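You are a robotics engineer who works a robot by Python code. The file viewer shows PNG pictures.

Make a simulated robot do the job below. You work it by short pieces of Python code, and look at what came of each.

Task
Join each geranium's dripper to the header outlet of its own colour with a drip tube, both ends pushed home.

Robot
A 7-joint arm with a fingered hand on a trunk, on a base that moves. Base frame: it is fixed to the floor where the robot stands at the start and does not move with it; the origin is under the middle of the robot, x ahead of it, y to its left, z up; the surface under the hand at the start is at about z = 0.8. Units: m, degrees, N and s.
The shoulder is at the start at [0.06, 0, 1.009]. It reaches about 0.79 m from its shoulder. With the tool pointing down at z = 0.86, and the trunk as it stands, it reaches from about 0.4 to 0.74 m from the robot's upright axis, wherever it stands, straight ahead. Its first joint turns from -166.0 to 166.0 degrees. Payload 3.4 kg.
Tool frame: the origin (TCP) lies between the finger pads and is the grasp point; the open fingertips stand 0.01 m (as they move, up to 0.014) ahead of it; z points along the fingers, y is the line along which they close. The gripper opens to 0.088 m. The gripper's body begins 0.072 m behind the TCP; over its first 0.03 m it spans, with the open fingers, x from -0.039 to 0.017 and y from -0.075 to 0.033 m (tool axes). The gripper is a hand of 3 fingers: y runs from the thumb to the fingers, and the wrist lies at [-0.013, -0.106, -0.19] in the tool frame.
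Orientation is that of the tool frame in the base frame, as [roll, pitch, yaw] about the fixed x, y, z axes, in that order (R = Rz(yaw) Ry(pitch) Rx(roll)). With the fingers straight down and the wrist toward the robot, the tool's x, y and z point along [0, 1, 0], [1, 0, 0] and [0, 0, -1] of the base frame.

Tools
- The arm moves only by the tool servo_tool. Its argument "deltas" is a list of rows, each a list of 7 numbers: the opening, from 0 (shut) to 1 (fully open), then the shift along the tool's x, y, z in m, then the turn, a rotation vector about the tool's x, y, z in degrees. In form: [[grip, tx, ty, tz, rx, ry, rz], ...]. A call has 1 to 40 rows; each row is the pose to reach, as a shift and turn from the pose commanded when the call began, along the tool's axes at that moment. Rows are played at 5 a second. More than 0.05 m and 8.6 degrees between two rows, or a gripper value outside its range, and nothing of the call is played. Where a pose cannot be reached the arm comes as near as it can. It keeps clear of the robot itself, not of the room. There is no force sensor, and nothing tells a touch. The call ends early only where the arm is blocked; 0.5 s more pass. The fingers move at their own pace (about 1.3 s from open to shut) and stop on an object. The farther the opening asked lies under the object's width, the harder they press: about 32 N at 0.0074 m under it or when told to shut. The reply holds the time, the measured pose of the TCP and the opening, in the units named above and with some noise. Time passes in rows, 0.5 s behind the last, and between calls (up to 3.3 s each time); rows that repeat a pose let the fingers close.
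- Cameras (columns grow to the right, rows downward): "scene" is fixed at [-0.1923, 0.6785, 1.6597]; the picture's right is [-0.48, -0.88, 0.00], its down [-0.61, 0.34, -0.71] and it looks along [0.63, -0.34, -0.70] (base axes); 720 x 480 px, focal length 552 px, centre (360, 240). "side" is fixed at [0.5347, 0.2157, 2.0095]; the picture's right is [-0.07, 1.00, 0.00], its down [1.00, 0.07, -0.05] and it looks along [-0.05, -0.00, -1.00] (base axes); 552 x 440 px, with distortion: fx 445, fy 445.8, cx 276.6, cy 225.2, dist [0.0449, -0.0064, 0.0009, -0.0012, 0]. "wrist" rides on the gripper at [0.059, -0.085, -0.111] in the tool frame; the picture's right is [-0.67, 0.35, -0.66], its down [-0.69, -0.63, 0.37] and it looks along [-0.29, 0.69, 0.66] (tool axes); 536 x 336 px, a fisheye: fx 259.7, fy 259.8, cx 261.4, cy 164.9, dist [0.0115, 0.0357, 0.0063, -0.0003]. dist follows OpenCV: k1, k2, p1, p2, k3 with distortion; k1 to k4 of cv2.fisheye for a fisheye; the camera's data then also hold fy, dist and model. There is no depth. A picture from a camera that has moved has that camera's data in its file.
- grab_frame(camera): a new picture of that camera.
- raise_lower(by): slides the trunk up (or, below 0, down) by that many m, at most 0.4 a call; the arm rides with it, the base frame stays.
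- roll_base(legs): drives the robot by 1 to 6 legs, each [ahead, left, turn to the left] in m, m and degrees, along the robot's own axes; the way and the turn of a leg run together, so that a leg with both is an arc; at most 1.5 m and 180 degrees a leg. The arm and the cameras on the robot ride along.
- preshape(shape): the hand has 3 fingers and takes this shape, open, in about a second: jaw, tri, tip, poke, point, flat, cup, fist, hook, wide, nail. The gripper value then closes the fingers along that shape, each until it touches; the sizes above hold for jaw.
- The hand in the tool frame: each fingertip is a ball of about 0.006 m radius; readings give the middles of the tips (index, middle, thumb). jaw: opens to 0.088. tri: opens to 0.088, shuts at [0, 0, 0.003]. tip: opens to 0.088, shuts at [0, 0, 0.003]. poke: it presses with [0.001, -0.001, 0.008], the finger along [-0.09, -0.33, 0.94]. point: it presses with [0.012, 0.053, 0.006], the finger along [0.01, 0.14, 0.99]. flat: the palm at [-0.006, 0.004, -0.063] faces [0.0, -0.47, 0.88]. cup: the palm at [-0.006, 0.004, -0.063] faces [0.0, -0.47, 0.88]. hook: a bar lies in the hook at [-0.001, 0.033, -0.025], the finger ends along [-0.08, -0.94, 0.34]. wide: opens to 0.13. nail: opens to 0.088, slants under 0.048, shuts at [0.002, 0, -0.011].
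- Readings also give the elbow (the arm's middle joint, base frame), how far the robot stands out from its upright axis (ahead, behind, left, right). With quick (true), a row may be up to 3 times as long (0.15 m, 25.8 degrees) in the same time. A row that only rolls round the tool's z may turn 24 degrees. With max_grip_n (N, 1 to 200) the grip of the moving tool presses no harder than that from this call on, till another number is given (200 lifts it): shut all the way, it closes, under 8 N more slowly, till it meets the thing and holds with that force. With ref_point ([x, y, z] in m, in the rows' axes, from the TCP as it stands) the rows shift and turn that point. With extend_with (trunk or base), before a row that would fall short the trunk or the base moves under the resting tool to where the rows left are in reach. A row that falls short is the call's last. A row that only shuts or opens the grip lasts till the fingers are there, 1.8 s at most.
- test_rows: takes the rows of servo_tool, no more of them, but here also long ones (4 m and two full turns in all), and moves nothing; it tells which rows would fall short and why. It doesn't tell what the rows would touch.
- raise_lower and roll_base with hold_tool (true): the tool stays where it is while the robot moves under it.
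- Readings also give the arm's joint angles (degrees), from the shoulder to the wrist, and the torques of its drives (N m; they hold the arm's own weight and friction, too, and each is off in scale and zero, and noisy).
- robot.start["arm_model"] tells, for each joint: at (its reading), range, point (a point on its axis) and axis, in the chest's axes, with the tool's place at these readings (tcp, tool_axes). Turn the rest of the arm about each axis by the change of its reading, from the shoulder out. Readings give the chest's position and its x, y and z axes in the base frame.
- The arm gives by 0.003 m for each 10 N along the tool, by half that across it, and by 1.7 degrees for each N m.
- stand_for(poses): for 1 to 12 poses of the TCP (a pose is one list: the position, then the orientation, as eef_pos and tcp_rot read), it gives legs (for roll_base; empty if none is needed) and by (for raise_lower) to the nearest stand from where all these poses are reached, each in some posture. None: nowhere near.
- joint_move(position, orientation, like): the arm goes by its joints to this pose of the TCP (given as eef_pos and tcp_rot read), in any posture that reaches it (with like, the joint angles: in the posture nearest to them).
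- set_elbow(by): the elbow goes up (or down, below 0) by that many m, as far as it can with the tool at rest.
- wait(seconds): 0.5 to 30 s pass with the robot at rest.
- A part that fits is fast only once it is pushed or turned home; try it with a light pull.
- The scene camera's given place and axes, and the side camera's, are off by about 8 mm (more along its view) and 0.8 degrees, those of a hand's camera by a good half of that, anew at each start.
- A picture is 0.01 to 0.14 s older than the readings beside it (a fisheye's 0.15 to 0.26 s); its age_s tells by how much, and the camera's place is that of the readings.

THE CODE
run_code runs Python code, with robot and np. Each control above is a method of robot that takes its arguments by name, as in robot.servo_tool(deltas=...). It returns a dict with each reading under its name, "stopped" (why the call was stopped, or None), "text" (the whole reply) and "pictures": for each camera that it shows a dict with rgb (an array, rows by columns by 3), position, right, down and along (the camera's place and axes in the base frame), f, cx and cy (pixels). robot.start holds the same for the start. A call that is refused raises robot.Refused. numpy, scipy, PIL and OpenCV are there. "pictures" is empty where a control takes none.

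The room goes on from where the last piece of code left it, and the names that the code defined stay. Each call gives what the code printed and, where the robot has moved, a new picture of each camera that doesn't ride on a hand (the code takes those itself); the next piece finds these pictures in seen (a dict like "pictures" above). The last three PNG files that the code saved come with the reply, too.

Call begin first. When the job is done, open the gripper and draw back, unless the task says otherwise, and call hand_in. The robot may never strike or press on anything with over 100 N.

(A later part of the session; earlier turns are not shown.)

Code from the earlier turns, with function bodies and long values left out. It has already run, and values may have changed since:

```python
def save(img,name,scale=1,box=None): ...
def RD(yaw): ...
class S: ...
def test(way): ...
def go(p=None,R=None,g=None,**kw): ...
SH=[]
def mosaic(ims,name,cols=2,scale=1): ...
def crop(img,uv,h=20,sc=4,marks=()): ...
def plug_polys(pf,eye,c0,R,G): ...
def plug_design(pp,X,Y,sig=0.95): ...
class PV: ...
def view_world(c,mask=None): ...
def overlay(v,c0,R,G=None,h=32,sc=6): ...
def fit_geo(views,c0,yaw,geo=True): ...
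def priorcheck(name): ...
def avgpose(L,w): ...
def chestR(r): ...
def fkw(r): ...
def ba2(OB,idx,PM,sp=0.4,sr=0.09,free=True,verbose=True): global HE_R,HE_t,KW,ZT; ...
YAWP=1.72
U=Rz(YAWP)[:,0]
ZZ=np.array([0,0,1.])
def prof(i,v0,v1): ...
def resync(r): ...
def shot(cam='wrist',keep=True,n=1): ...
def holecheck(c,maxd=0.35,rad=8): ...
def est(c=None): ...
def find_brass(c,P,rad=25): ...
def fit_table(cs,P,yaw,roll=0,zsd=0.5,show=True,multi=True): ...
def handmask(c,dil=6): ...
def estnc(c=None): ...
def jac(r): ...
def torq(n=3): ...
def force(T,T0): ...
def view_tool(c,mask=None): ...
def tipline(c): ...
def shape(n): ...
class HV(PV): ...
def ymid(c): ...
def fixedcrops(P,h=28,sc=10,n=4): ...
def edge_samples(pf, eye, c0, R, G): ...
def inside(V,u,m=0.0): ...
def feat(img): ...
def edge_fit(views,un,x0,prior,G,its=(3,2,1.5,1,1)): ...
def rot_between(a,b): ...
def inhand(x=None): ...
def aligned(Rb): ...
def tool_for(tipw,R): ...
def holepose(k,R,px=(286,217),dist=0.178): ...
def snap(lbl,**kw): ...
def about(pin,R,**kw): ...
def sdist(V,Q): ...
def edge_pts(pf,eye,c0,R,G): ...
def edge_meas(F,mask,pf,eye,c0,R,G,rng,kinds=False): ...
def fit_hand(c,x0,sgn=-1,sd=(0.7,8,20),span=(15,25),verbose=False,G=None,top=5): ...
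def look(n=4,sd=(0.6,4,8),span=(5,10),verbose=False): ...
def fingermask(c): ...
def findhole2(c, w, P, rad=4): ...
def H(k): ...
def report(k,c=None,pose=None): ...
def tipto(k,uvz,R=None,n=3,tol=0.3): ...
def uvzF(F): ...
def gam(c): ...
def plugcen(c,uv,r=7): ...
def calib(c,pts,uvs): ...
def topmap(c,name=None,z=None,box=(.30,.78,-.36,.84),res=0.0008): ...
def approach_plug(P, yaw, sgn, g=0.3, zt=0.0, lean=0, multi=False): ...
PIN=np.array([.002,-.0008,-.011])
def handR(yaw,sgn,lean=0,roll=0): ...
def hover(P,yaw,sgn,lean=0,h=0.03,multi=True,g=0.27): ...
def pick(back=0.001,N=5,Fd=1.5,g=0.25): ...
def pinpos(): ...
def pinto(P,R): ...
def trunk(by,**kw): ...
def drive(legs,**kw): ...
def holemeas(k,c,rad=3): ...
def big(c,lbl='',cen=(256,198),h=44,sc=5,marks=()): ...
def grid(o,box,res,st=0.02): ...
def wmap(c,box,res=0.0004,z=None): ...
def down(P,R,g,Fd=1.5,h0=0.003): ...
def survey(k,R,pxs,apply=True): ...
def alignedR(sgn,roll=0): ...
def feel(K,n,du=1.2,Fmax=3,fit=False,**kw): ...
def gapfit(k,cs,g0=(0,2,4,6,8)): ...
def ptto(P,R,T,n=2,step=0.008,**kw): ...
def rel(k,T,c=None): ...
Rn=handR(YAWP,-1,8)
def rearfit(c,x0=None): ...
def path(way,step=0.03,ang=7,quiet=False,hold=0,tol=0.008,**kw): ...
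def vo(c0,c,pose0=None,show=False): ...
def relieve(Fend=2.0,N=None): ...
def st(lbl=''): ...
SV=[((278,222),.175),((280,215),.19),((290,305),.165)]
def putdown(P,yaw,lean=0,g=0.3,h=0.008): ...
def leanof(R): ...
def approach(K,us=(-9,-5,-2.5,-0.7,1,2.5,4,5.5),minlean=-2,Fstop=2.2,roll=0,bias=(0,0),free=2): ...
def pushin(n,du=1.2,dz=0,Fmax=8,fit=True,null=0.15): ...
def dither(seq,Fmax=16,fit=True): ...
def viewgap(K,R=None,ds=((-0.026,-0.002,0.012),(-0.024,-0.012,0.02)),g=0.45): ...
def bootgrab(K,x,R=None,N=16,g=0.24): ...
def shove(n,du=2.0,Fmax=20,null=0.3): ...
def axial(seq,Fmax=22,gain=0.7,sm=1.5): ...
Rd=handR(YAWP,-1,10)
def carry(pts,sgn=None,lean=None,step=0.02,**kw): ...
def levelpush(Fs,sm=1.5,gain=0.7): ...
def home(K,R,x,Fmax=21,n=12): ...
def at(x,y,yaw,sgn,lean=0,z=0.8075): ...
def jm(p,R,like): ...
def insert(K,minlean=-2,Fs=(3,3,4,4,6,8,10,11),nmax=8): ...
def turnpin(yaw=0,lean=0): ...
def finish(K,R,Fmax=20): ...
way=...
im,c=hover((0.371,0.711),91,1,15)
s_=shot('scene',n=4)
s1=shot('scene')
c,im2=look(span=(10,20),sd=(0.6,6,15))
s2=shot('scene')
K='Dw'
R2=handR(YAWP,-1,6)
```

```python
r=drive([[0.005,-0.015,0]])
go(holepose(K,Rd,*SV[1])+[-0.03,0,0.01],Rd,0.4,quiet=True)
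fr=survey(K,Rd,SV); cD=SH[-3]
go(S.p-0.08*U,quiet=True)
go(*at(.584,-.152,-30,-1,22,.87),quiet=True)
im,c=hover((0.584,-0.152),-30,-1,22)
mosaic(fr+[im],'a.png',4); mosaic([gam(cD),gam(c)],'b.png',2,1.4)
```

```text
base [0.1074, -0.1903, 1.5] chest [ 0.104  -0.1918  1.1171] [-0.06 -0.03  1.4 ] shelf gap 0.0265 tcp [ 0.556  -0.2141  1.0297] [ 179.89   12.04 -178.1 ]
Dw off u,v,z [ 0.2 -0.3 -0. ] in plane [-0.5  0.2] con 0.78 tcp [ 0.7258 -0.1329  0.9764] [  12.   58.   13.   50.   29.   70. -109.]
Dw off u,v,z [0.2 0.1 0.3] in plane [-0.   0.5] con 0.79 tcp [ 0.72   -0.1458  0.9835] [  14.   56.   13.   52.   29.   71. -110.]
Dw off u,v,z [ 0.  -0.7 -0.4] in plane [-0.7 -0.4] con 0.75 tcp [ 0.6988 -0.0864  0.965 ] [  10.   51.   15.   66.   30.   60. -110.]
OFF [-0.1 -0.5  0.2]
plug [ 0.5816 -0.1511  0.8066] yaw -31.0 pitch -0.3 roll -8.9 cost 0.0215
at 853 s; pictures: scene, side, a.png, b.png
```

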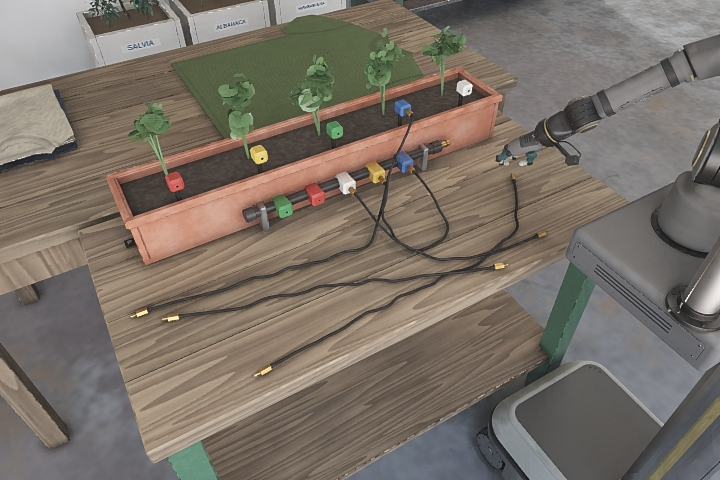

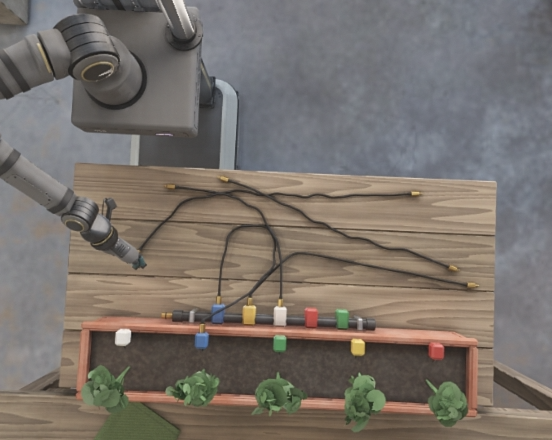

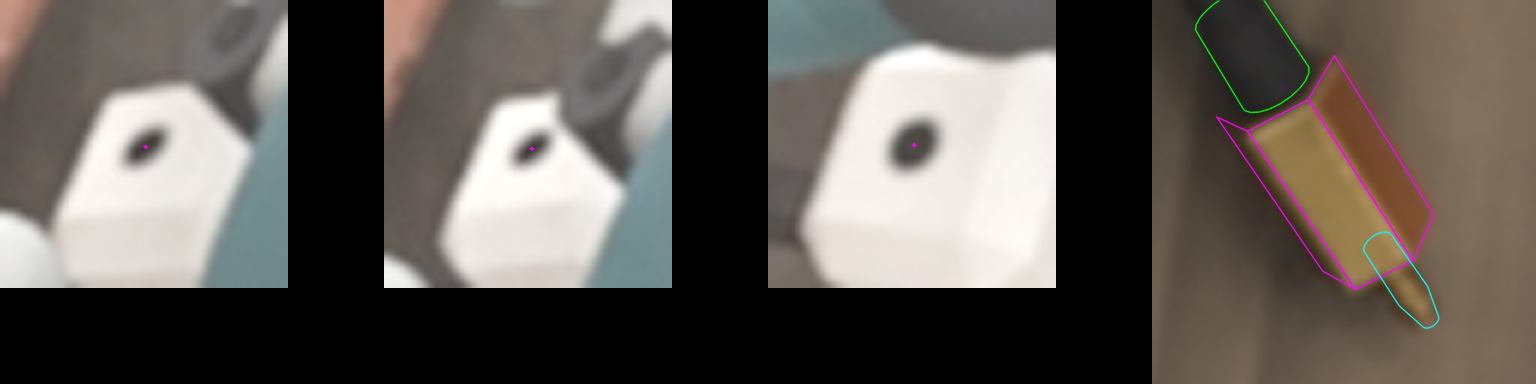

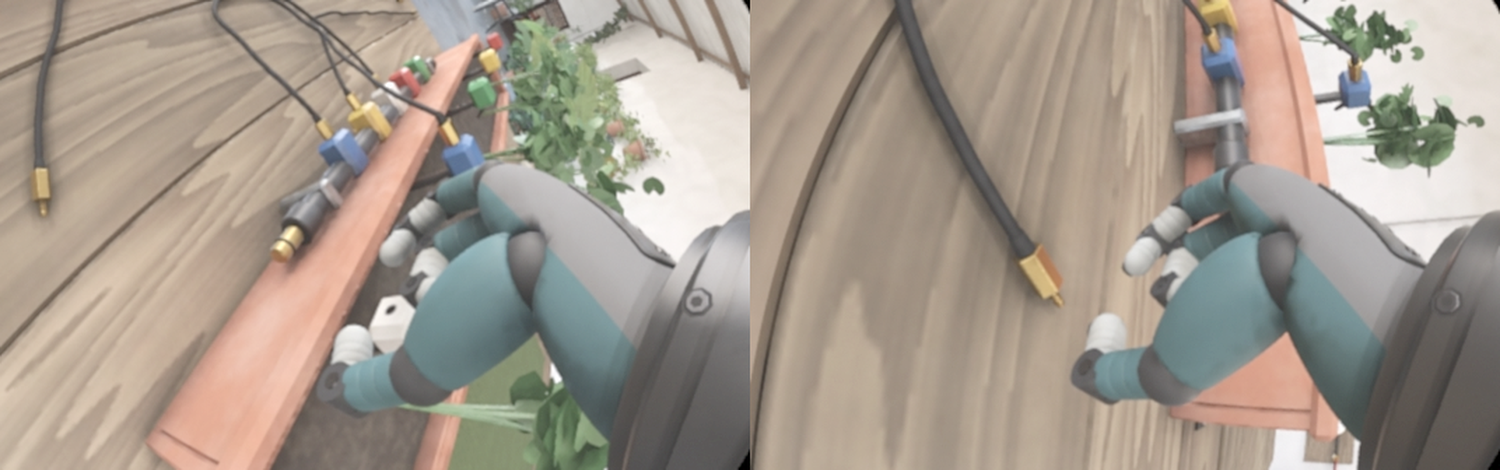

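```python
im0=pick(back=0.005); h=H(K)
carry([(0.60,-0.145,0.87,-20),(0.66,-0.125,0.955,-3),(h[0]-0.05,h[1]-0.002,h[2]-0.003,YAWP)],step=0.035,max_grip_n=9)
fr=insert(K,minlean=5)
if fr: mosaic(fr,'a.png',5,0.85)
mosaic([im0,S.im1],'b.png',2,0.7)
```

```text
down: pinch height mm 7.1 F [-0.1  1.4  3.6] xy err [-0.1  0.8]
in hand [ -1.8  -1.7 -10.    2.7 -19.3  21.4] tip [-22.5  -2.7  -2.7] +- [0. 0. 0.] px [281.5 240.4] score 22.4
width 0.0076
in hand [ -1.9  -1.2 -10.6   0.3  -6.2  31.7] tip [-23.7  -1.3  -8.2] +- [0.1 0.3 0.9] px [290.2 238. ] score 21.0
tip-hole u,v,z mm [-26.2  -1.9   1.4] axis yaw -0.7 up 15.6
in hand [ -2.4  -1.4 -11.3   0.6  -0.8  32.3] tip [-24.4  -1.6 -10.9] +- [0.1 0.1 0.1] px [294.2 238.2] score 21.5
t 865.6 lean 5.9 F [0. 0. 0.] tip-hole u,v,z mm [-8.7 -1.1  0.1] axis yaw -0.3 up 5.1
in hand [ -2.4  -1.2 -11.9   1.4   8.5  33.9] tip [-24.1  -1.8 -15.1] +- [0.1 0.4 0.5] px [299.3 236.9] score 21.1
t 867.4 lean 4.9 F [ 0.  0. -0.] tip-hole u,v,z mm [-5.7 -0.3  3.2] axis yaw -1.2 up 13.4
in hand [ -2.2  -1.2 -12.3  -0.1  11.4  23.2] tip [-23.7  -1.2 -16.7] +- [0.1 0.2 0.1] px [301.2 235.1] score 21.0
t 868.8 lean 5.0 F [ 0.3  0.1 -0.1] tip-hole u,v,z mm [-0.9 -0.4  0.1] axis yaw 1.3 up 16.4
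in hand [ -2.2  -1.2 -12.5   0.2  14.6  29.1] tip [-23.4  -1.3 -18. ] +- [0.4 0.4 1. ] px [302.7 234.6] score 18.8
t 869.5 lean 5.0 F [ 0.3  0.  -0. ] tip-hole u,v,z mm [-1.2  0.2  1.6] axis yaw 1.0 up 19.5
in hand [ -2.1  -1.3 -12.6   1.5  16.7  30.6] tip [-23.2  -1.8 -18.9] +- [0.4 0.7 1.1] px [303.3 234.8] score 20.0
t 870.1 lean 4.9 F [-0.4 -0.2  0.3] tip-hole u,v,z mm [ 0.7 -0.7  1.1] axis yaw -0.3 up 21.6
in hand [ -2.1  -1.3 -12.4   4.4  20.2  33. ] tip [-22.7  -2.9 -20. ] +- [0.3 0.9 0.7] px [303.7 235.5] score 21.0
t 870.6 lean 4.9 F [-0.2 -0.1 -0. ] tip-hole u,v,z mm [ 1.5 -1.2  0.1] axis yaw -3.3 up 25.0
in hand [ -1.3  -1.4 -12.9   5.6  26.8 -10.2] tip [-20.8  -3.3 -22.8] +- [0.1 0.1 0.2] px [305.5 233.1] score 19.2
t 871.3 lean 4.9 F [-2.4  0.1 -1. ] tip-hole u,v,z mm [ 2.2 -0.1  2.3] axis yaw -4.7 up 31.7
tip-hole u,v,z mm [ 2.2 -0.1  2.3] axis yaw -4.7 up 31.7
in hand [ -1.3  -1.6 -12.2   4.   26.6  24.8] tip [-20.9  -2.9 -22. ] +- [0.7 0.6 0.8] px [304.6 232.9] score 18.4
F [-2.1 -1.6 -1.5] centre [-16.1  -0.6  -8.1] tip-hole u,v,z mm [ 2.6 -1.6  3.4] axis yaw -3.1 up 31.5
in hand [ -0.6  -1.5 -11.7   3.8  23.4  50.2] tip [-20.8  -2.8 -20.4] +- [0.5 0.3 0.7] px [302.4 233.2] score 19.7
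F [-2.3 -0.9 -1.6] centre [-16.3  -0.8  -7.1] tip-hole u,v,z mm [ 3.  -1.7  3.4] axis yaw -2.8 up 28.4
in hand [ -0.5  -1.5 -11.8   3.2  20.3  11.4] tip [-21.1  -2.6 -19.4] +- [0.2 0.1 0.1] px [301.4 233.7] score 18.9
F [-2.1 -0.8 -2.1] centre [-16.4  -0.2  -6.2] tip-hole u,v,z mm [ 3.5 -0.9  3.2] axis yaw -2.1 up 25.2
in hand [  0.4  -1.4 -10.7   4.6  12.7  11.6] tip [-21.   -3.1 -15.5] +- [0.1 0.2 0.3] px [295.8 235.6] score 19.7
F [-4.3  0.1 -2.5] centre [-16.2   0.3  -4.7] tip-hole u,v,z mm [ 4.7 -1.   1.9] axis yaw -3.4 up 17.5
in hand [  0.6  -1.4 -10.4   3.4   6.4  26.7] tip [-21.2  -2.7 -12.9] +- [0.1 0.2 0.2] px [292.7 236.1] score 21.6
F [-5.2  0.2 -2.3] centre [-16.7  -0.3  -4.4] tip-hole u,v,z mm [ 4.9 -1.1 -0.1] axis yaw -2.2 up 11.2
in hand [  1.1  -1.3 -10.1   1.6   2.4  19.7] tip [-20.9  -1.9 -11.1] +- [0.1 0.2 0.4] px [290.5 235.2] score 20.3
F [-5.7 -0.1 -2.5] centre [-15.9   1.4  -2.7] tip-hole u,v,z mm [5.9 1.3 0.1] axis yaw -0.4 up 7.3
in hand [ 1.2 -1.5 -9.4  3.7 -4.2 14.8] tip [-20.7  -2.9  -7.8] +- [0.1 0.1 0.2] px [285.6 237.4] score 24.0
F [-4.3  2.2 -3.7] centre [-16.1   2.2  -2.8] tip-hole u,v,z mm [ 5.8  1.2 -2.6] axis yaw -2.4 up 0.5
in hand [ 1.  -1.5 -9.7  5.4 -7.4 16.6] tip [-20.8  -3.6  -6.9] +- [0. 0. 0.] px [284.2 238.7] score 21.8
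F [-4.   2.3 -2.9] centre [-14.7   0.7  -0.2] tip-hole u,v,z mm [ 7.2 -0.8 -1.2] axis yaw -4.1 up -2.6
at 878 s; pictures: scene, side, a.png, b.png
```

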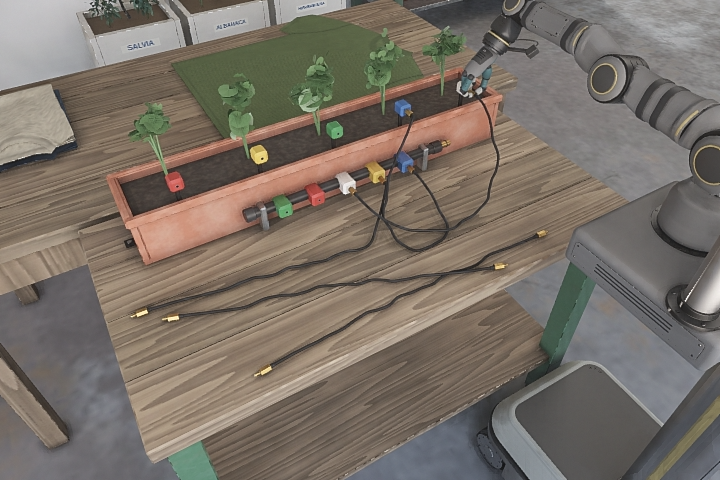

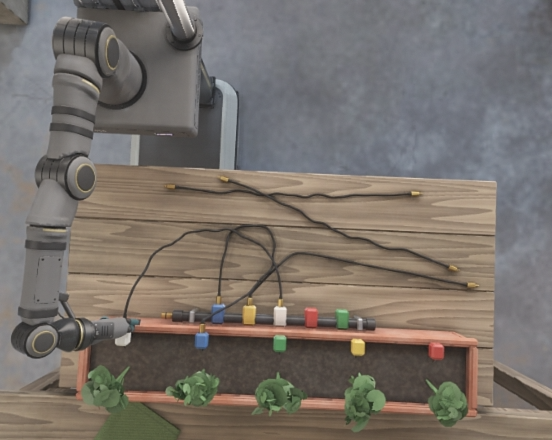

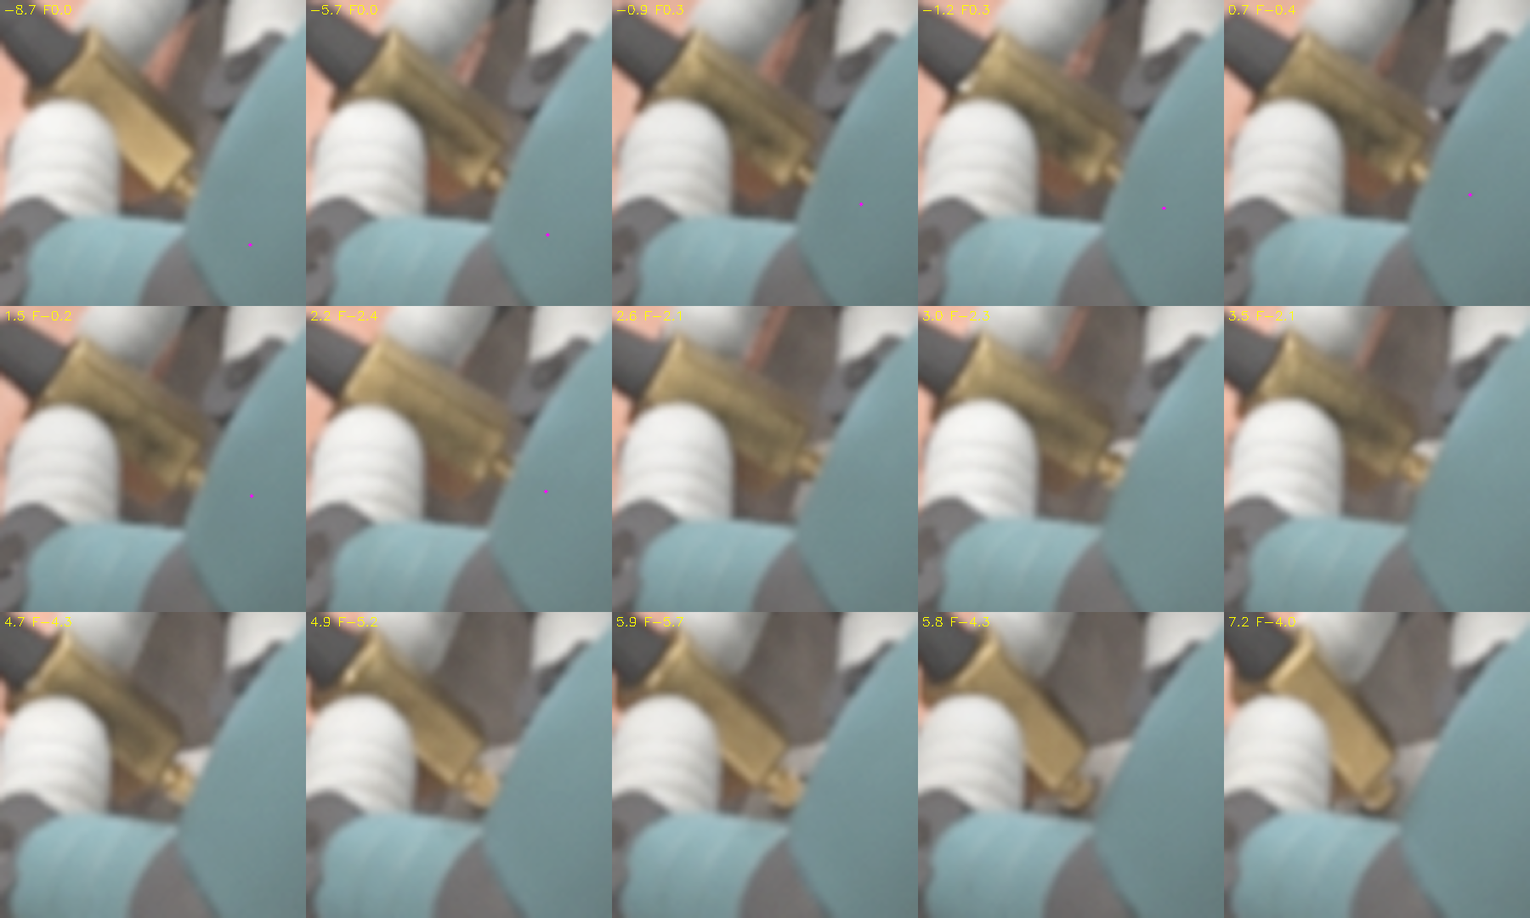

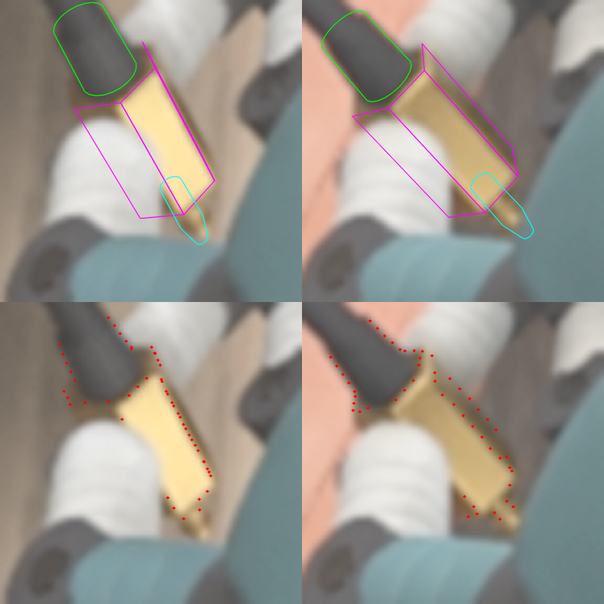

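```python
print(S.last['joint angles'])
turnpin(2,5); fr0=levelpush([8,10,11])
Rd2=handR(YAWP,-1,12)
ov,fr=finish(K,Rd2); mosaic(ov,'b.png',4,0.9); mosaic(fr0+fr,'a.png',6,0.7)
```

```text
[6.2, 80.6, 15.7, 11.7, 21.8, 87.4, -97.8]
in hand [  1.9  -1.6 -10.4   6.6 -13.8  18.4] tip [-19.3  -4.1  -5.1] +- [0. 0. 0.] px [280.2 238.6] score 22.7
F [-9.2  2.4 -4.6] centre [-14.7   0.7   0.4] tip-hole u,v,z mm [ 7.2 -0.6 -1.2] axis yaw -3.3 up -4.1
in hand [  1.7  -1.6 -10.9   7.  -14.3  19.6] tip [-19.4  -4.2  -5.4] +- [0. 0. 0.] px [280.7 238.7] score 22.6
F [-9.5  1.9 -4. ] centre [-15.    0.5   1.1] tip-hole u,v,z mm [ 6.9 -0.9 -0.6] axis yaw -3.6 up -4.6
in hand [  1.9  -1.6 -10.9   7.  -14.4  19.4] tip [-19.3  -4.2  -5.4] +- [0. 0. 0.] px [280.4 238.6] score 22.9
F [-9.1  2.2 -3.2] centre [-15.3   0.4   0.4] tip-hole u,v,z mm [ 6.6 -1.  -1.4] axis yaw -3.6 up -4.7
  relieve [-3.8  1.8 -2.6] [-16.5   0.4  -1.4]
  relieve [-2.9  0.7 -2.5] [-17.    0.   -1.5]
  relieve [-0.6  0.8 -3. ] [-17.1  -0.6  -0.8]
Dw gap mm 6.0 +- 0.4 [ -0.7  -0.6   3.3  -2.8 -28.5] score 32.3
boot width 0.0028 F [ 0.1  2.1 -0.9] PC [-31.9  -1.7  -2.5]
F [-4.6  0.8 -1.8] PC [-31.4  -0.3  -1.1] w 0.0023
F [-3.7  0.8 -2.2] PC [-31.5  -0.1  -0.7] w 0.0018
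F [-6.6  1.1 -1.8] PC [-30.4   0.4   1.6] w 0.0018
F [-8.3  0.7 -2. ] PC [-29.5  -0.4   1.8] w 0.0019
F [-11.2   1.7  -2. ] PC [-28.6   0.4   0. ] w 0.0023
F [-13.4   2.1  -2.2] PC [-28.2  -0.3   0.4] w 0.0023
F [-16.    1.7  -1.7] PC [-27.4   0.9  -0.3] w 0.0021
F [-12.1   2.9  -1.8] PC [-24.6   0.1  -0.3] w 0.0021
F [-12.5   2.9  -2.2] PC [-23.8  -0.4  -0.5] w 0.0021
F [-18.3   2.4  -1.9] PC [-23.5   0.4  -0.5] w 0.0024
F [-21.6   2.4  -3.8] PC [-23.2   0.7   0.2] w 0.0024
  relieve [-5.6  3.2 -1.6] [-23.2   1.5  -0. ]
  relieve [-4.3  3.4 -1.6] [-23.3   1.5  -0.1]
  relieve [ 0.2  2.3 -1.1] [-23.5  -0.6   0.3]
Dw gap mm 0.0 +- 0.4 [-1.  -0.8  0.7  2.1 14.3] score 37.5
at 905 s; pictures: scene, side, b.png, a.png
```

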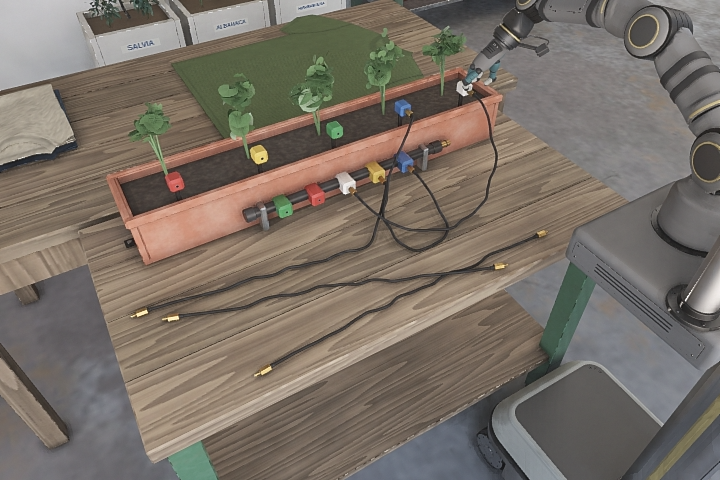

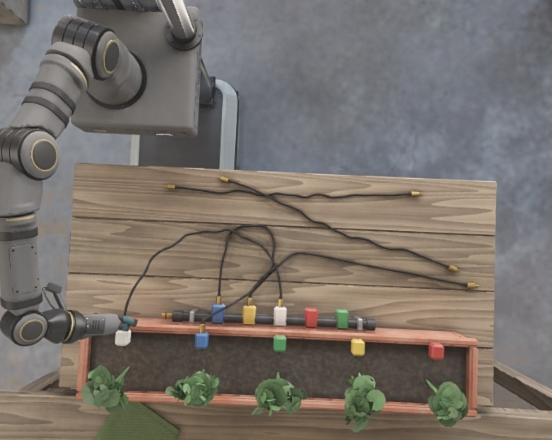

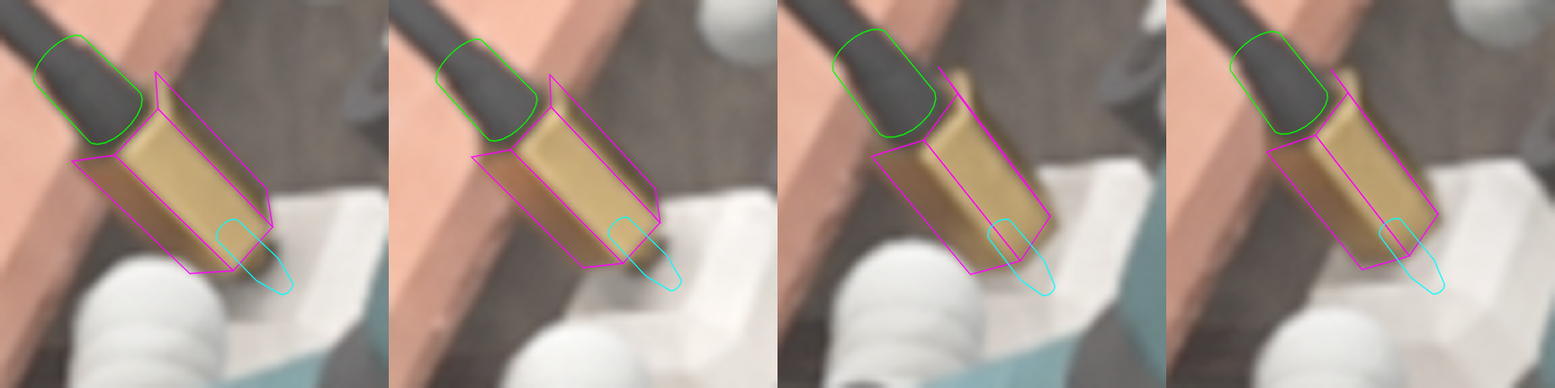

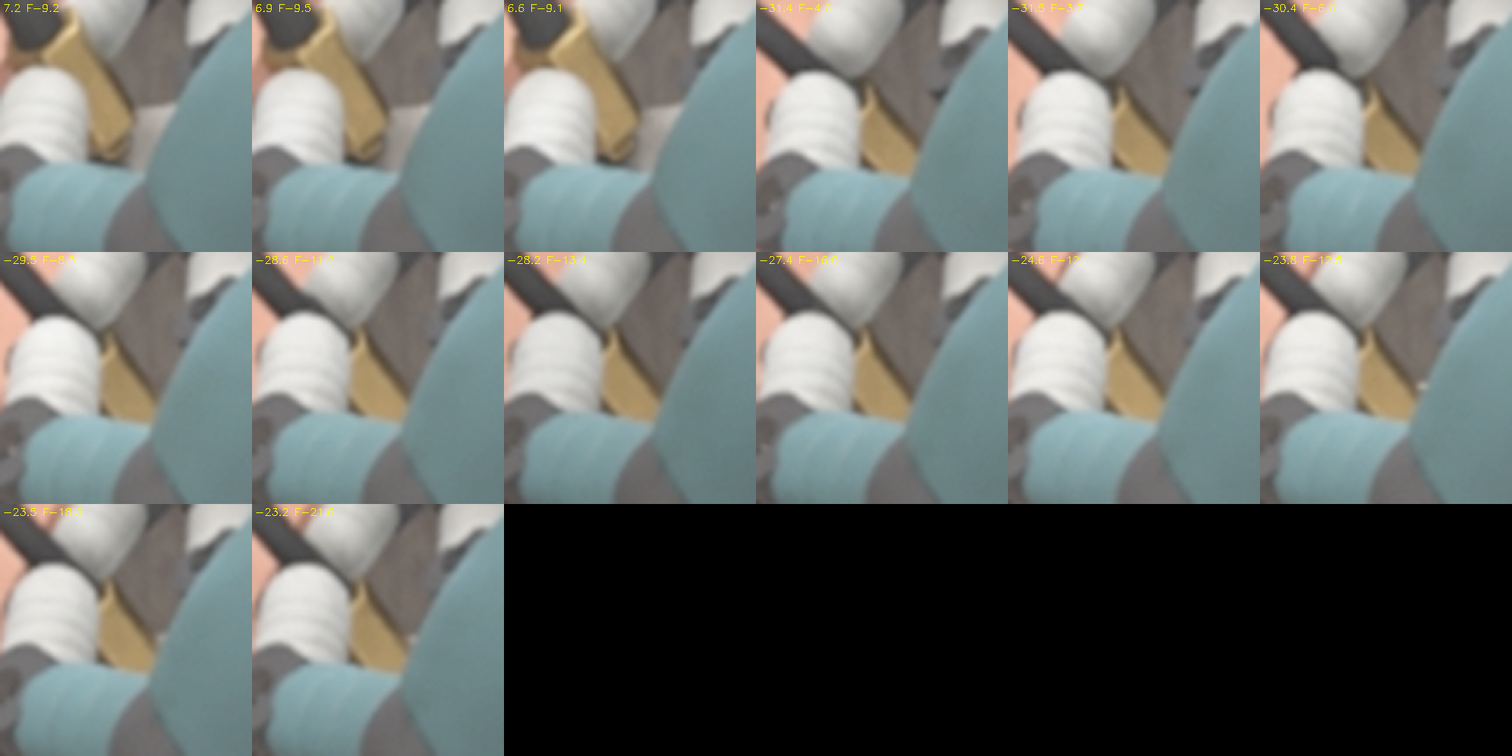

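```python
go(S.p-0.05*U+0.04*ZZ,quiet=True); go([0.55,-0.2,1.03],RD(30),quiet=True)
o=topmap(shot('side',n=4),'b.png')
way=[at(.48,0.0,-95,-1,0,.93),at(.3635,.06,-104,-1,0,.86),at(.3635,.06,-104,-1,0),at(.40,.02,-95,-1,0,.84),at(.44,-.05,-85,-1,0)]
print(test(way)[:400])
```

```text
would fall short: row 4, 5 (row 4: the arm would meet the robot's body; short by 0.052 m and 7.0 degrees; another posture of the arm reaches the last pose; with extend_with the robot looks for a place from which the rows are in reach)
fingertips at the last pose, as now bent (base frame): [[0.467, -0.048, 0.805], [0.438, -0.058, 0.835], [0.415, -0.052, 0.806]]
at 908 s; pictures: scene, side, b.png
```

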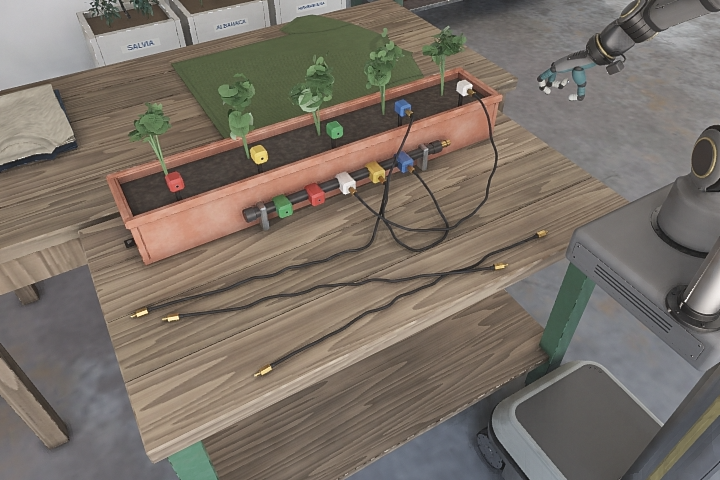

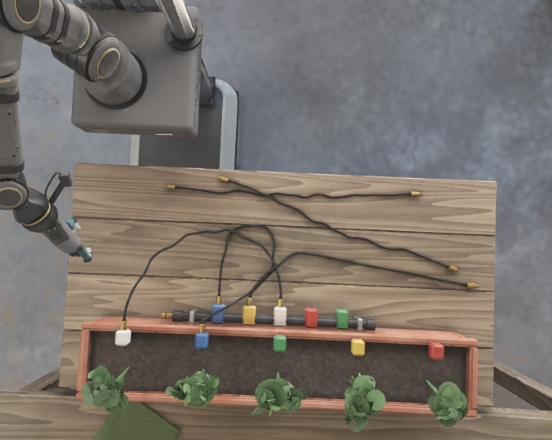

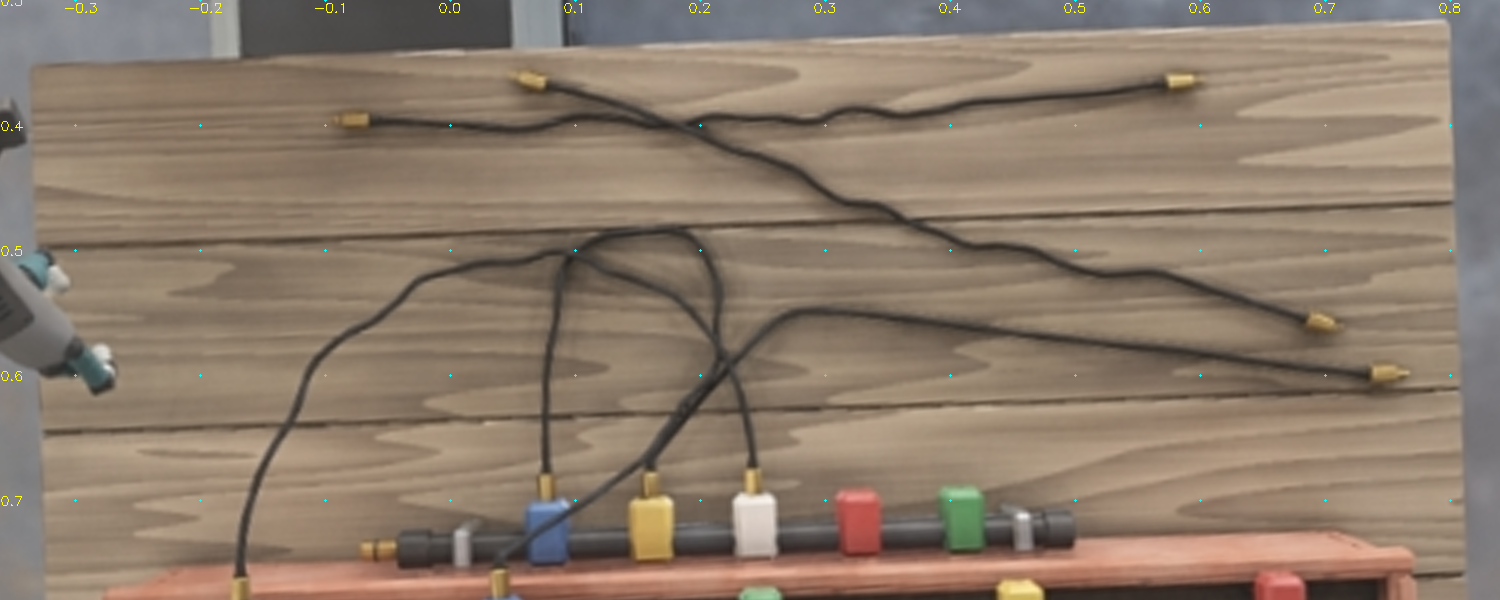

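```python
r=drive([[-0.13,0.03,0]])
way=[at(.46,-0.03,-95,-1,0,.95),at(.3635,.06,-104,-1,0,.86),at(.3635,.06,-104,-1,0),at(.40,.02,-95,-1,0,.84),at(.44,-.05,-85,-1,0)]
t=test(way); print(t[:300])
if t.startswith('every'):
    path(way[:2],quiet=True)
    im,c=hover((0.364,0.063),-104,-1,0); save(im,'c.png')
```

```text
base [-0.0214, -0.1661, 1.6] chest [-0.021  -0.1649  1.1171] [-0.03 -0.04  1.63] shelf gap 0.1506 tcp [ 0.4253 -0.1714  1.0273] [179.73   0.16 120.27]
every row is in reach
fingertips at the last pose, as now bent (base frame): [[0.466, -0.048, 0.807], [0.438, -0.059, 0.837], [0.414, -0.053, 0.808]]
plug [0.3642 0.0666 0.8065] yaw -102.8 pitch 1.5 roll -4.4 cost 0.0341
at 914 s; pictures: scene, side, c.png
```

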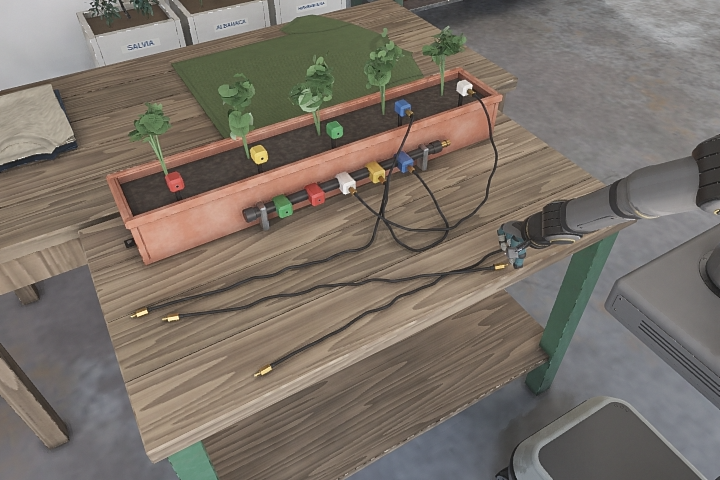

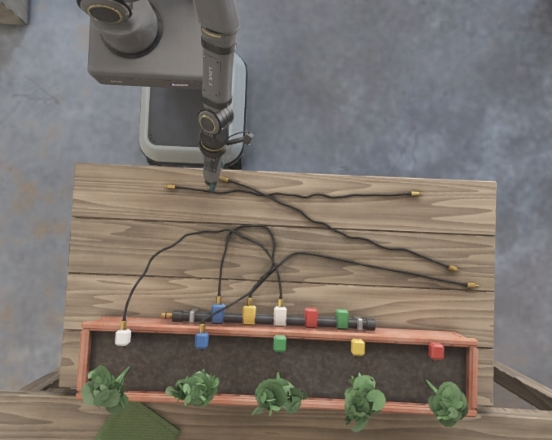

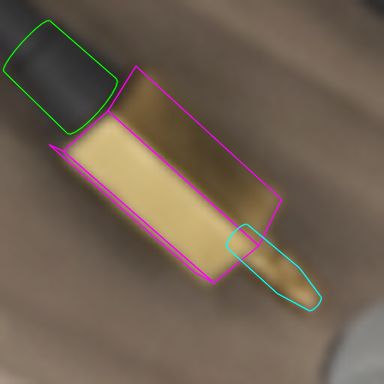

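```python
im0=pick(back=0.002,g=0.24)
carry([(0.385,0.045,0.84,-98),(0.43,-0.01,0.84,-88),(0.455,-0.05,0.825,-82)],step=0.015)
putdown((0.455,-0.05),-82,0,g=0.25)
go(S.p+[0.0,0,0.08],quiet=True); go([0.43,-0.15,1.04],RD(30),quiet=True)
r=drive([[0,0.41,0]]); r=drive([[0.11,0,0]])
o=topmap(shot('side',n=4),'b.png')
```

```text
down: pinch height mm 5.7 F [0.2 0.3 3.8] xy err [0.5 1.3]
in hand [  0.   -1.7 -13.3  -2.4  -2.2  12. ] tip [-22.   -0.8 -12.5] +- [0. 0. 0.] px [294.  234.2] score 24.9
width 0.0096
base [-0.0327, 0.2405, 2.0] chest [-0.0331  0.2373  1.1172] [ 0.02 -0.02  2.09] shelf gap 0.1507 tcp [0.4179 0.2557 1.0397] [-179.87   -0.29  120.57]
base [0.0819, 0.2437, 2.1] chest [0.0799 0.2426 1.1172] [-0.03 -0.01  2.02] shelf gap 0.0376 tcp [0.5306 0.2604 1.0392] [-179.76   -0.33  120.43]
at 940 s; pictures: scene, side, b.png
```

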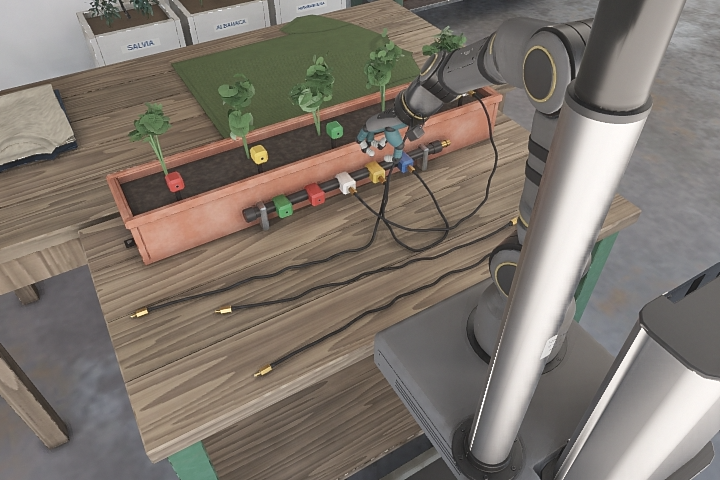

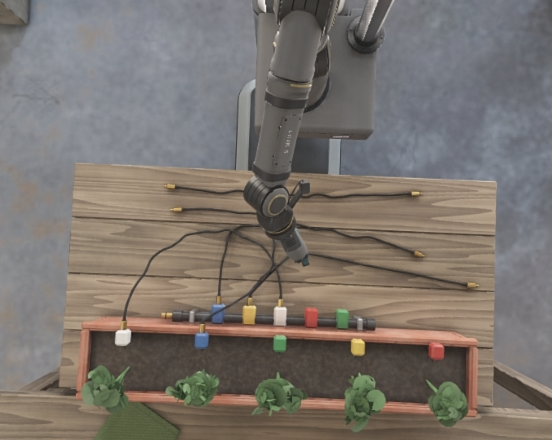

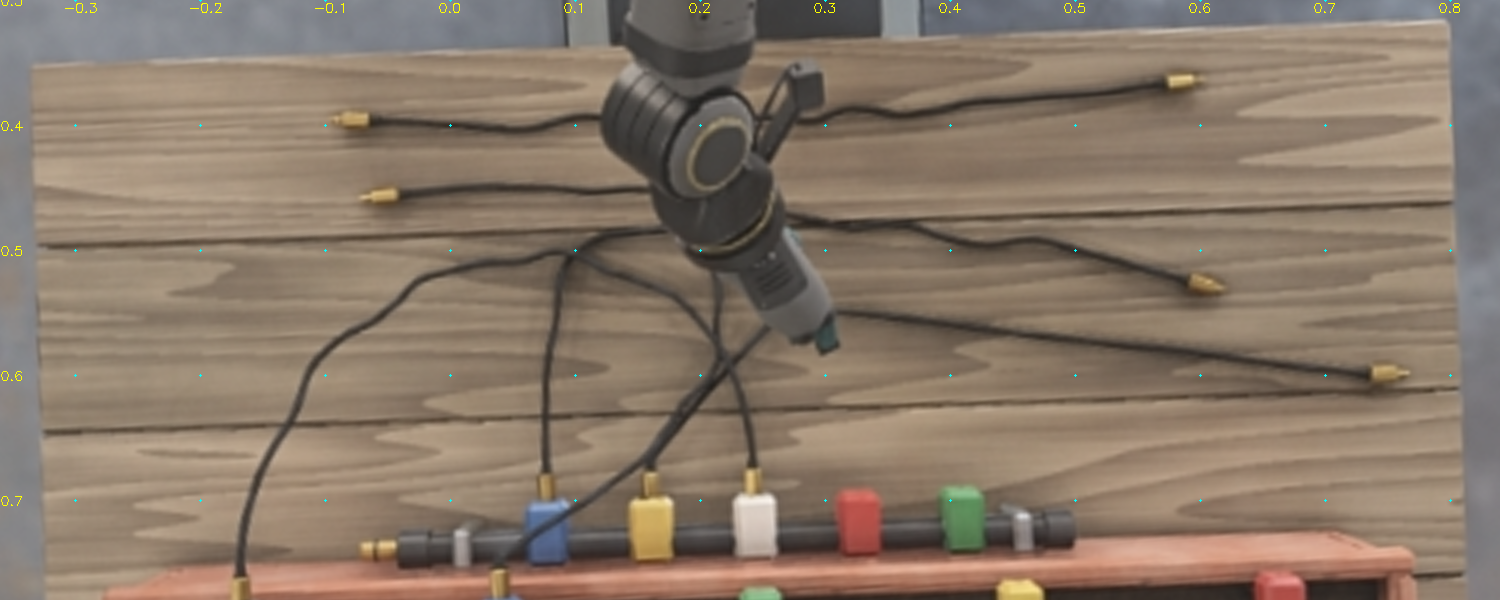

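```python
r=drive([[0.015,0.0,-0.2]])
K='Hr'
go([0.60,0.32,0.95],Rn,0.4,quiet=True)
go(holepose(K,Rn,*SV[0])+[-0.02,0,0.03],Rn,0.4,quiet=True)
fr=survey(K,Rn,SV); cD=SH[-2]
go(S.p-0.04*U+0.07*ZZ,quiet=True)
way=[at(.57,.12,-45,-1,20,.93),at(.456,-.053,-87,-1,20,.87)]
h=H(K); cw=[(0.49,-0.02,0.86,-72),(0.57,0.14,0.89,-38),(0.61,0.285,0.875,-8),(h[0]-0.047,h[1]-0.001,h[2],YAWP)]
t=test(way+[at(.456,-.053,-87,-1,20)]+[at(x,y,yw,-1,20,z) for x,y,z,yw in cw]); print(t[:300])
if t.startswith('every'):
    path(way,quiet=True)
    im,c=hover((0.456,-0.053),-87,-1,20); fr.append(im)
mosaic(fr,'a.png',4)
```

```text
base [0.0965, 0.241, 1.8] chest [0.0931 0.2418 1.1189] [-0.03 -0.05  1.75] shelf gap 0.0244 tcp [0.5441 0.2576 1.0407] [-179.84   -0.32  120.18]
Hr off u,v,z [ 0.4 -0.   0.3] in plane [-0.4  0.8] con 0.68 tcp [0.6637 0.3054 0.8573] [  -2.   61.  -14.   70. -120.  -62.   48.]
Hr off u,v,z [ 0.8 -0.4  0.3] in plane [-1.2  1.2] con 0.66 tcp [0.6582 0.2925 0.8647] [  -1.   58.  -15.   73. -121.  -63.   46.]
Hr off u,v,z [ 0.5 -0.   0.6] in plane [-0.2  1. ] con 0.72 tcp [0.6364 0.3519 0.8468] [  -8.   56.  -12.   82. -117.  -55.   45.]
OFF [ 0.6 -0.1  0.3]
every row is in reach
fingertips at the last pose, as now bent (base frame): [[0.643, 0.346, 0.851], [0.642, 0.319, 0.881], [0.646, 0.299, 0.852]]
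plug [ 0.4551 -0.0521  0.8066] yaw -82.5 pitch 1.4 roll -0.5 cost 0.0305
at 955 s; pictures: scene, side, a.png
```

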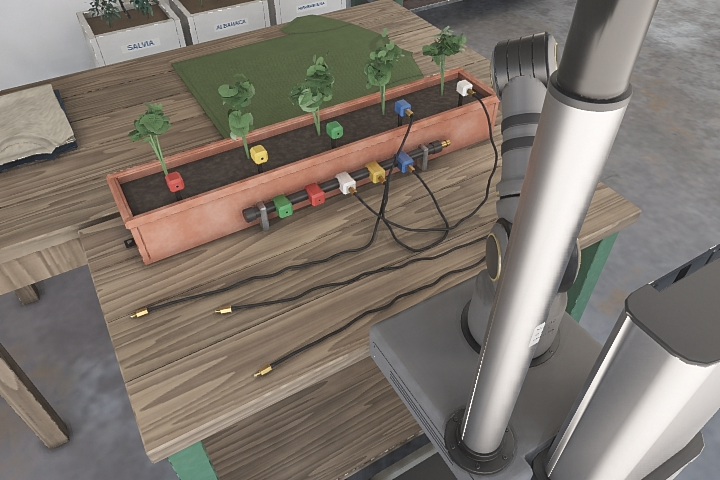

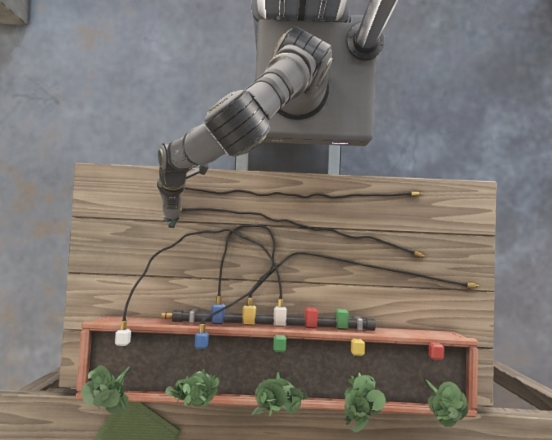

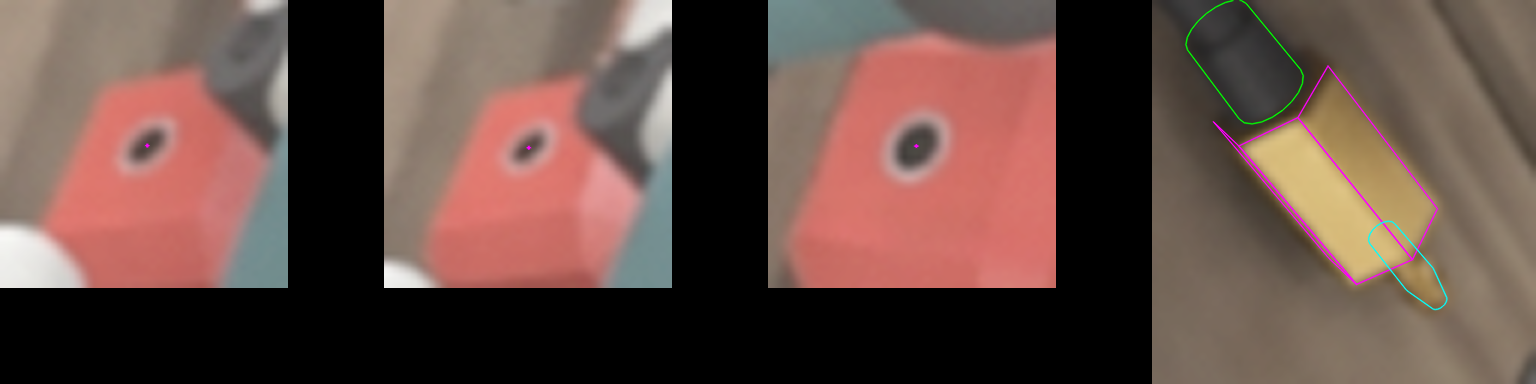

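```python
im0=pick(back=0.004)
carry(cw,step=0.035,max_grip_n=9)
fr=insert(K,minlean=-1); print(S.last['joint angles'])
if fr: mosaic(fr,'a.png',5,0.85)
mosaic([im0,S.im1],'b.png',2,0.7)
```

```text
down: pinch height mm 5.8 F [ 1.1 -0.5  1.9] xy err [2. 0.]
in hand [ -0.5  -1.7  -9.5   0.3 -15.5  49.1] tip [-21.7  -1.8  -3.6] +- [0.3 0.4 0.2] px [282.2 238.1] score 21.8
width 0.0099
in hand [-0.9 -1.6 -8.3 -3.   5.4 10.5] tip [-22.7  -0.5 -10.4] +- [0.  0.1 0.2] px [292.3 235.3] score 19.4
tip-hole u,v,z mm [-21.    2.4   7.6] axis yaw 3.3 up 25.3
in hand [-1.3 -1.6 -8.  -1.9  8.4 31.8] tip [-23.1  -0.9 -11.3] +- [0.2 0.4 0.6] px [293.6 235.9] score 20.8
t 971.8 lean -1.0 F [0. 0. 0.] tip-hole u,v,z mm [-6.5 -0.8  0.4] axis yaw -0.9 up 7.4
in hand [-1.4 -1.6 -8.3 -1.5 10.1 27.1] tip [-23.   -1.1 -12.2] +- [0.2 0.2 0.5] px [294.6 235.8] score 19.8
t 972.4 lean -0.9 F [ 0.  0. -0.] tip-hole u,v,z mm [-2.7 -0.3  0.7] axis yaw -0.3 up 9.2
in hand [-1.6 -1.5 -8.  -0.8 10.1 32.9] tip [-23.3  -1.2 -11.9] +- [0.1 0.2 0.1] px [294.4 236.4] score 20.9
t 972.8 lean -1.0 F [-0.2 -0.1  0.1] tip-hole u,v,z mm [-3.2 -0.4 -0.3] axis yaw -1.0 up 9.2
in hand [-1.6 -1.6 -8.1 -0.5 10.4 33.2] tip [-23.2  -1.4 -12.1] +- [0.  0.1 0.3] px [294.5 236.5] score 20.7
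t 973.4 lean -0.9 F [ 0.1  0.3 -0.5] tip-hole u,v,z mm [-0.2  0.6 -0.9] axis yaw -0.8 up 9.5
in hand [-1.4 -1.6 -8.2 -1.5 10.1  4.8] tip [-23.1  -1.  -12.1] +- [0.1 0.3 0.3] px [294.6 235.8] score 20.0
t 973.9 lean -1.0 F [-0.  -0.2 -0.1] tip-hole u,v,z mm [ 1.1  0.6 -0.4] axis yaw 0.1 up 9.2
in hand [-1.4 -1.6 -8.1 -1.3  9.9 32.6] tip [-23.1  -1.1 -11.9] +- [0.  0.3 0.4] px [294.3 236. ] score 19.9
t 974.3 lean -1.0 F [-0.5  0.6 -1.1] tip-hole u,v,z mm [ 2.5  1.1 -1. ] axis yaw 0.0 up 8.9
in hand [-0.9 -1.6 -7.9  0.1 11.6 33.6] tip [-22.5  -1.7 -12.4] +- [0.  0.3 0.5] px [294. 236.] score 20.2
t 975.1 lean -0.9 F [-1.8  0.3 -0.6] tip-hole u,v,z mm [ 3.5 -1.2 -0.2] axis yaw -1.4 up 10.8
tip-hole u,v,z mm [ 3.5 -1.2 -0.2] axis yaw -1.4 up 10.8
in hand [ 0.4 -1.6 -7.9 -0.   8.4 36.1] tip [-21.3  -1.6 -11.1] +- [0.1 0.2 0.3] px [291.2 235.1] score 19.9
F [-2.5  1.  -1.6] centre [-19.    0.2  -2.9] tip-hole u,v,z mm [ 2.8 -0.3 -0. ] axis yaw -1.2 up 7.5
in hand [ 0.1 -1.6 -8.2  0.9  6.  33.9] tip [-21.8  -2.  -10.5] +- [0.1 0.1 0.1] px [290.6 236.4] score 21.5
F [-0.8  0.9 -2.2] centre [-18.9  -0.7  -1.7] tip-hole u,v,z mm [ 3.  -1.5  0.3] axis yaw -2.1 up 5.1
in hand [ 0.5 -1.6 -7.5  0.9  3.  39.8] tip [-21.4  -2.   -8.6] +- [0.  0.1 0.1] px [287.9 236.6] score 22.9
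F [-3.1  0.4 -1.5] centre [-18.    0.1  -0.8] tip-hole u,v,z mm [ 4.  -0.7 -0.1] axis yaw -2.2 up 1.9
in hand [ 0.8 -1.6 -7.5  1.1  2.3 45.2] tip [-21.2  -2.1  -8.4] +- [0.1 0.1 0.1] px [287.3 236.6] score 23.3
F [-3.   0.5 -2.9] centre [-17.5  -0.2  -0.1] tip-hole u,v,z mm [ 4.5 -1.1  0.4] axis yaw -2.4 up 1.3
in hand [ 0.8 -1.7 -7.5  1.3  0.9 43.2] tip [-21.2  -2.2  -7.8] +- [0. 0. 0.] px [286.6 236.9] score 22.1
F [-3.4  0.2 -2.4] centre [-17.5  -0.2  -0.1] tip-hole u,v,z mm [ 4.5 -1.2 -0.2] axis yaw -2.6 up -0.1
in hand [ 1.  -1.7 -7.5  2.   0.2 46.4] tip [-21.   -2.5  -7.6] +- [0.2 0.3 0.4] px [286.  237.1] score 22.3
F [-5.2  0.6 -3.5] centre [-16.5   0.4   0.6] tip-hole u,v,z mm [ 5.5 -0.8  0.3] axis yaw -3.2 up -0.8
in hand [ 1.4 -1.7 -7.4  2.3 -0.5 44.9] tip [-20.6  -2.6  -7.2] +- [0.  0.2 0.2] px [285.  237.1] score 22.1
F [-6.4  0.6 -1.9] centre [-14.8   0.4  -0.8] tip-hole u,v,z mm [ 7.1 -1.  -1.4] axis yaw -3.5 up -1.5
in hand [ 1.6 -1.7 -7.4  2.7  1.  42. ] tip [-20.4  -2.7  -7.8] +- [0.1 0.1 0.2] px [285.4 236.9] score 23.6
F [-7.9  1.  -2.1] centre [-14.3   0.2  -0. ] tip-hole u,v,z mm [ 7.7 -1.2 -0. ] axis yaw -3.8 up -0.0
[-4.7, 71.9, -19.4, 52.1, -120.6, -72.9, 62.4]
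at 980 s; pictures: scene, side, a.png, b.png
```

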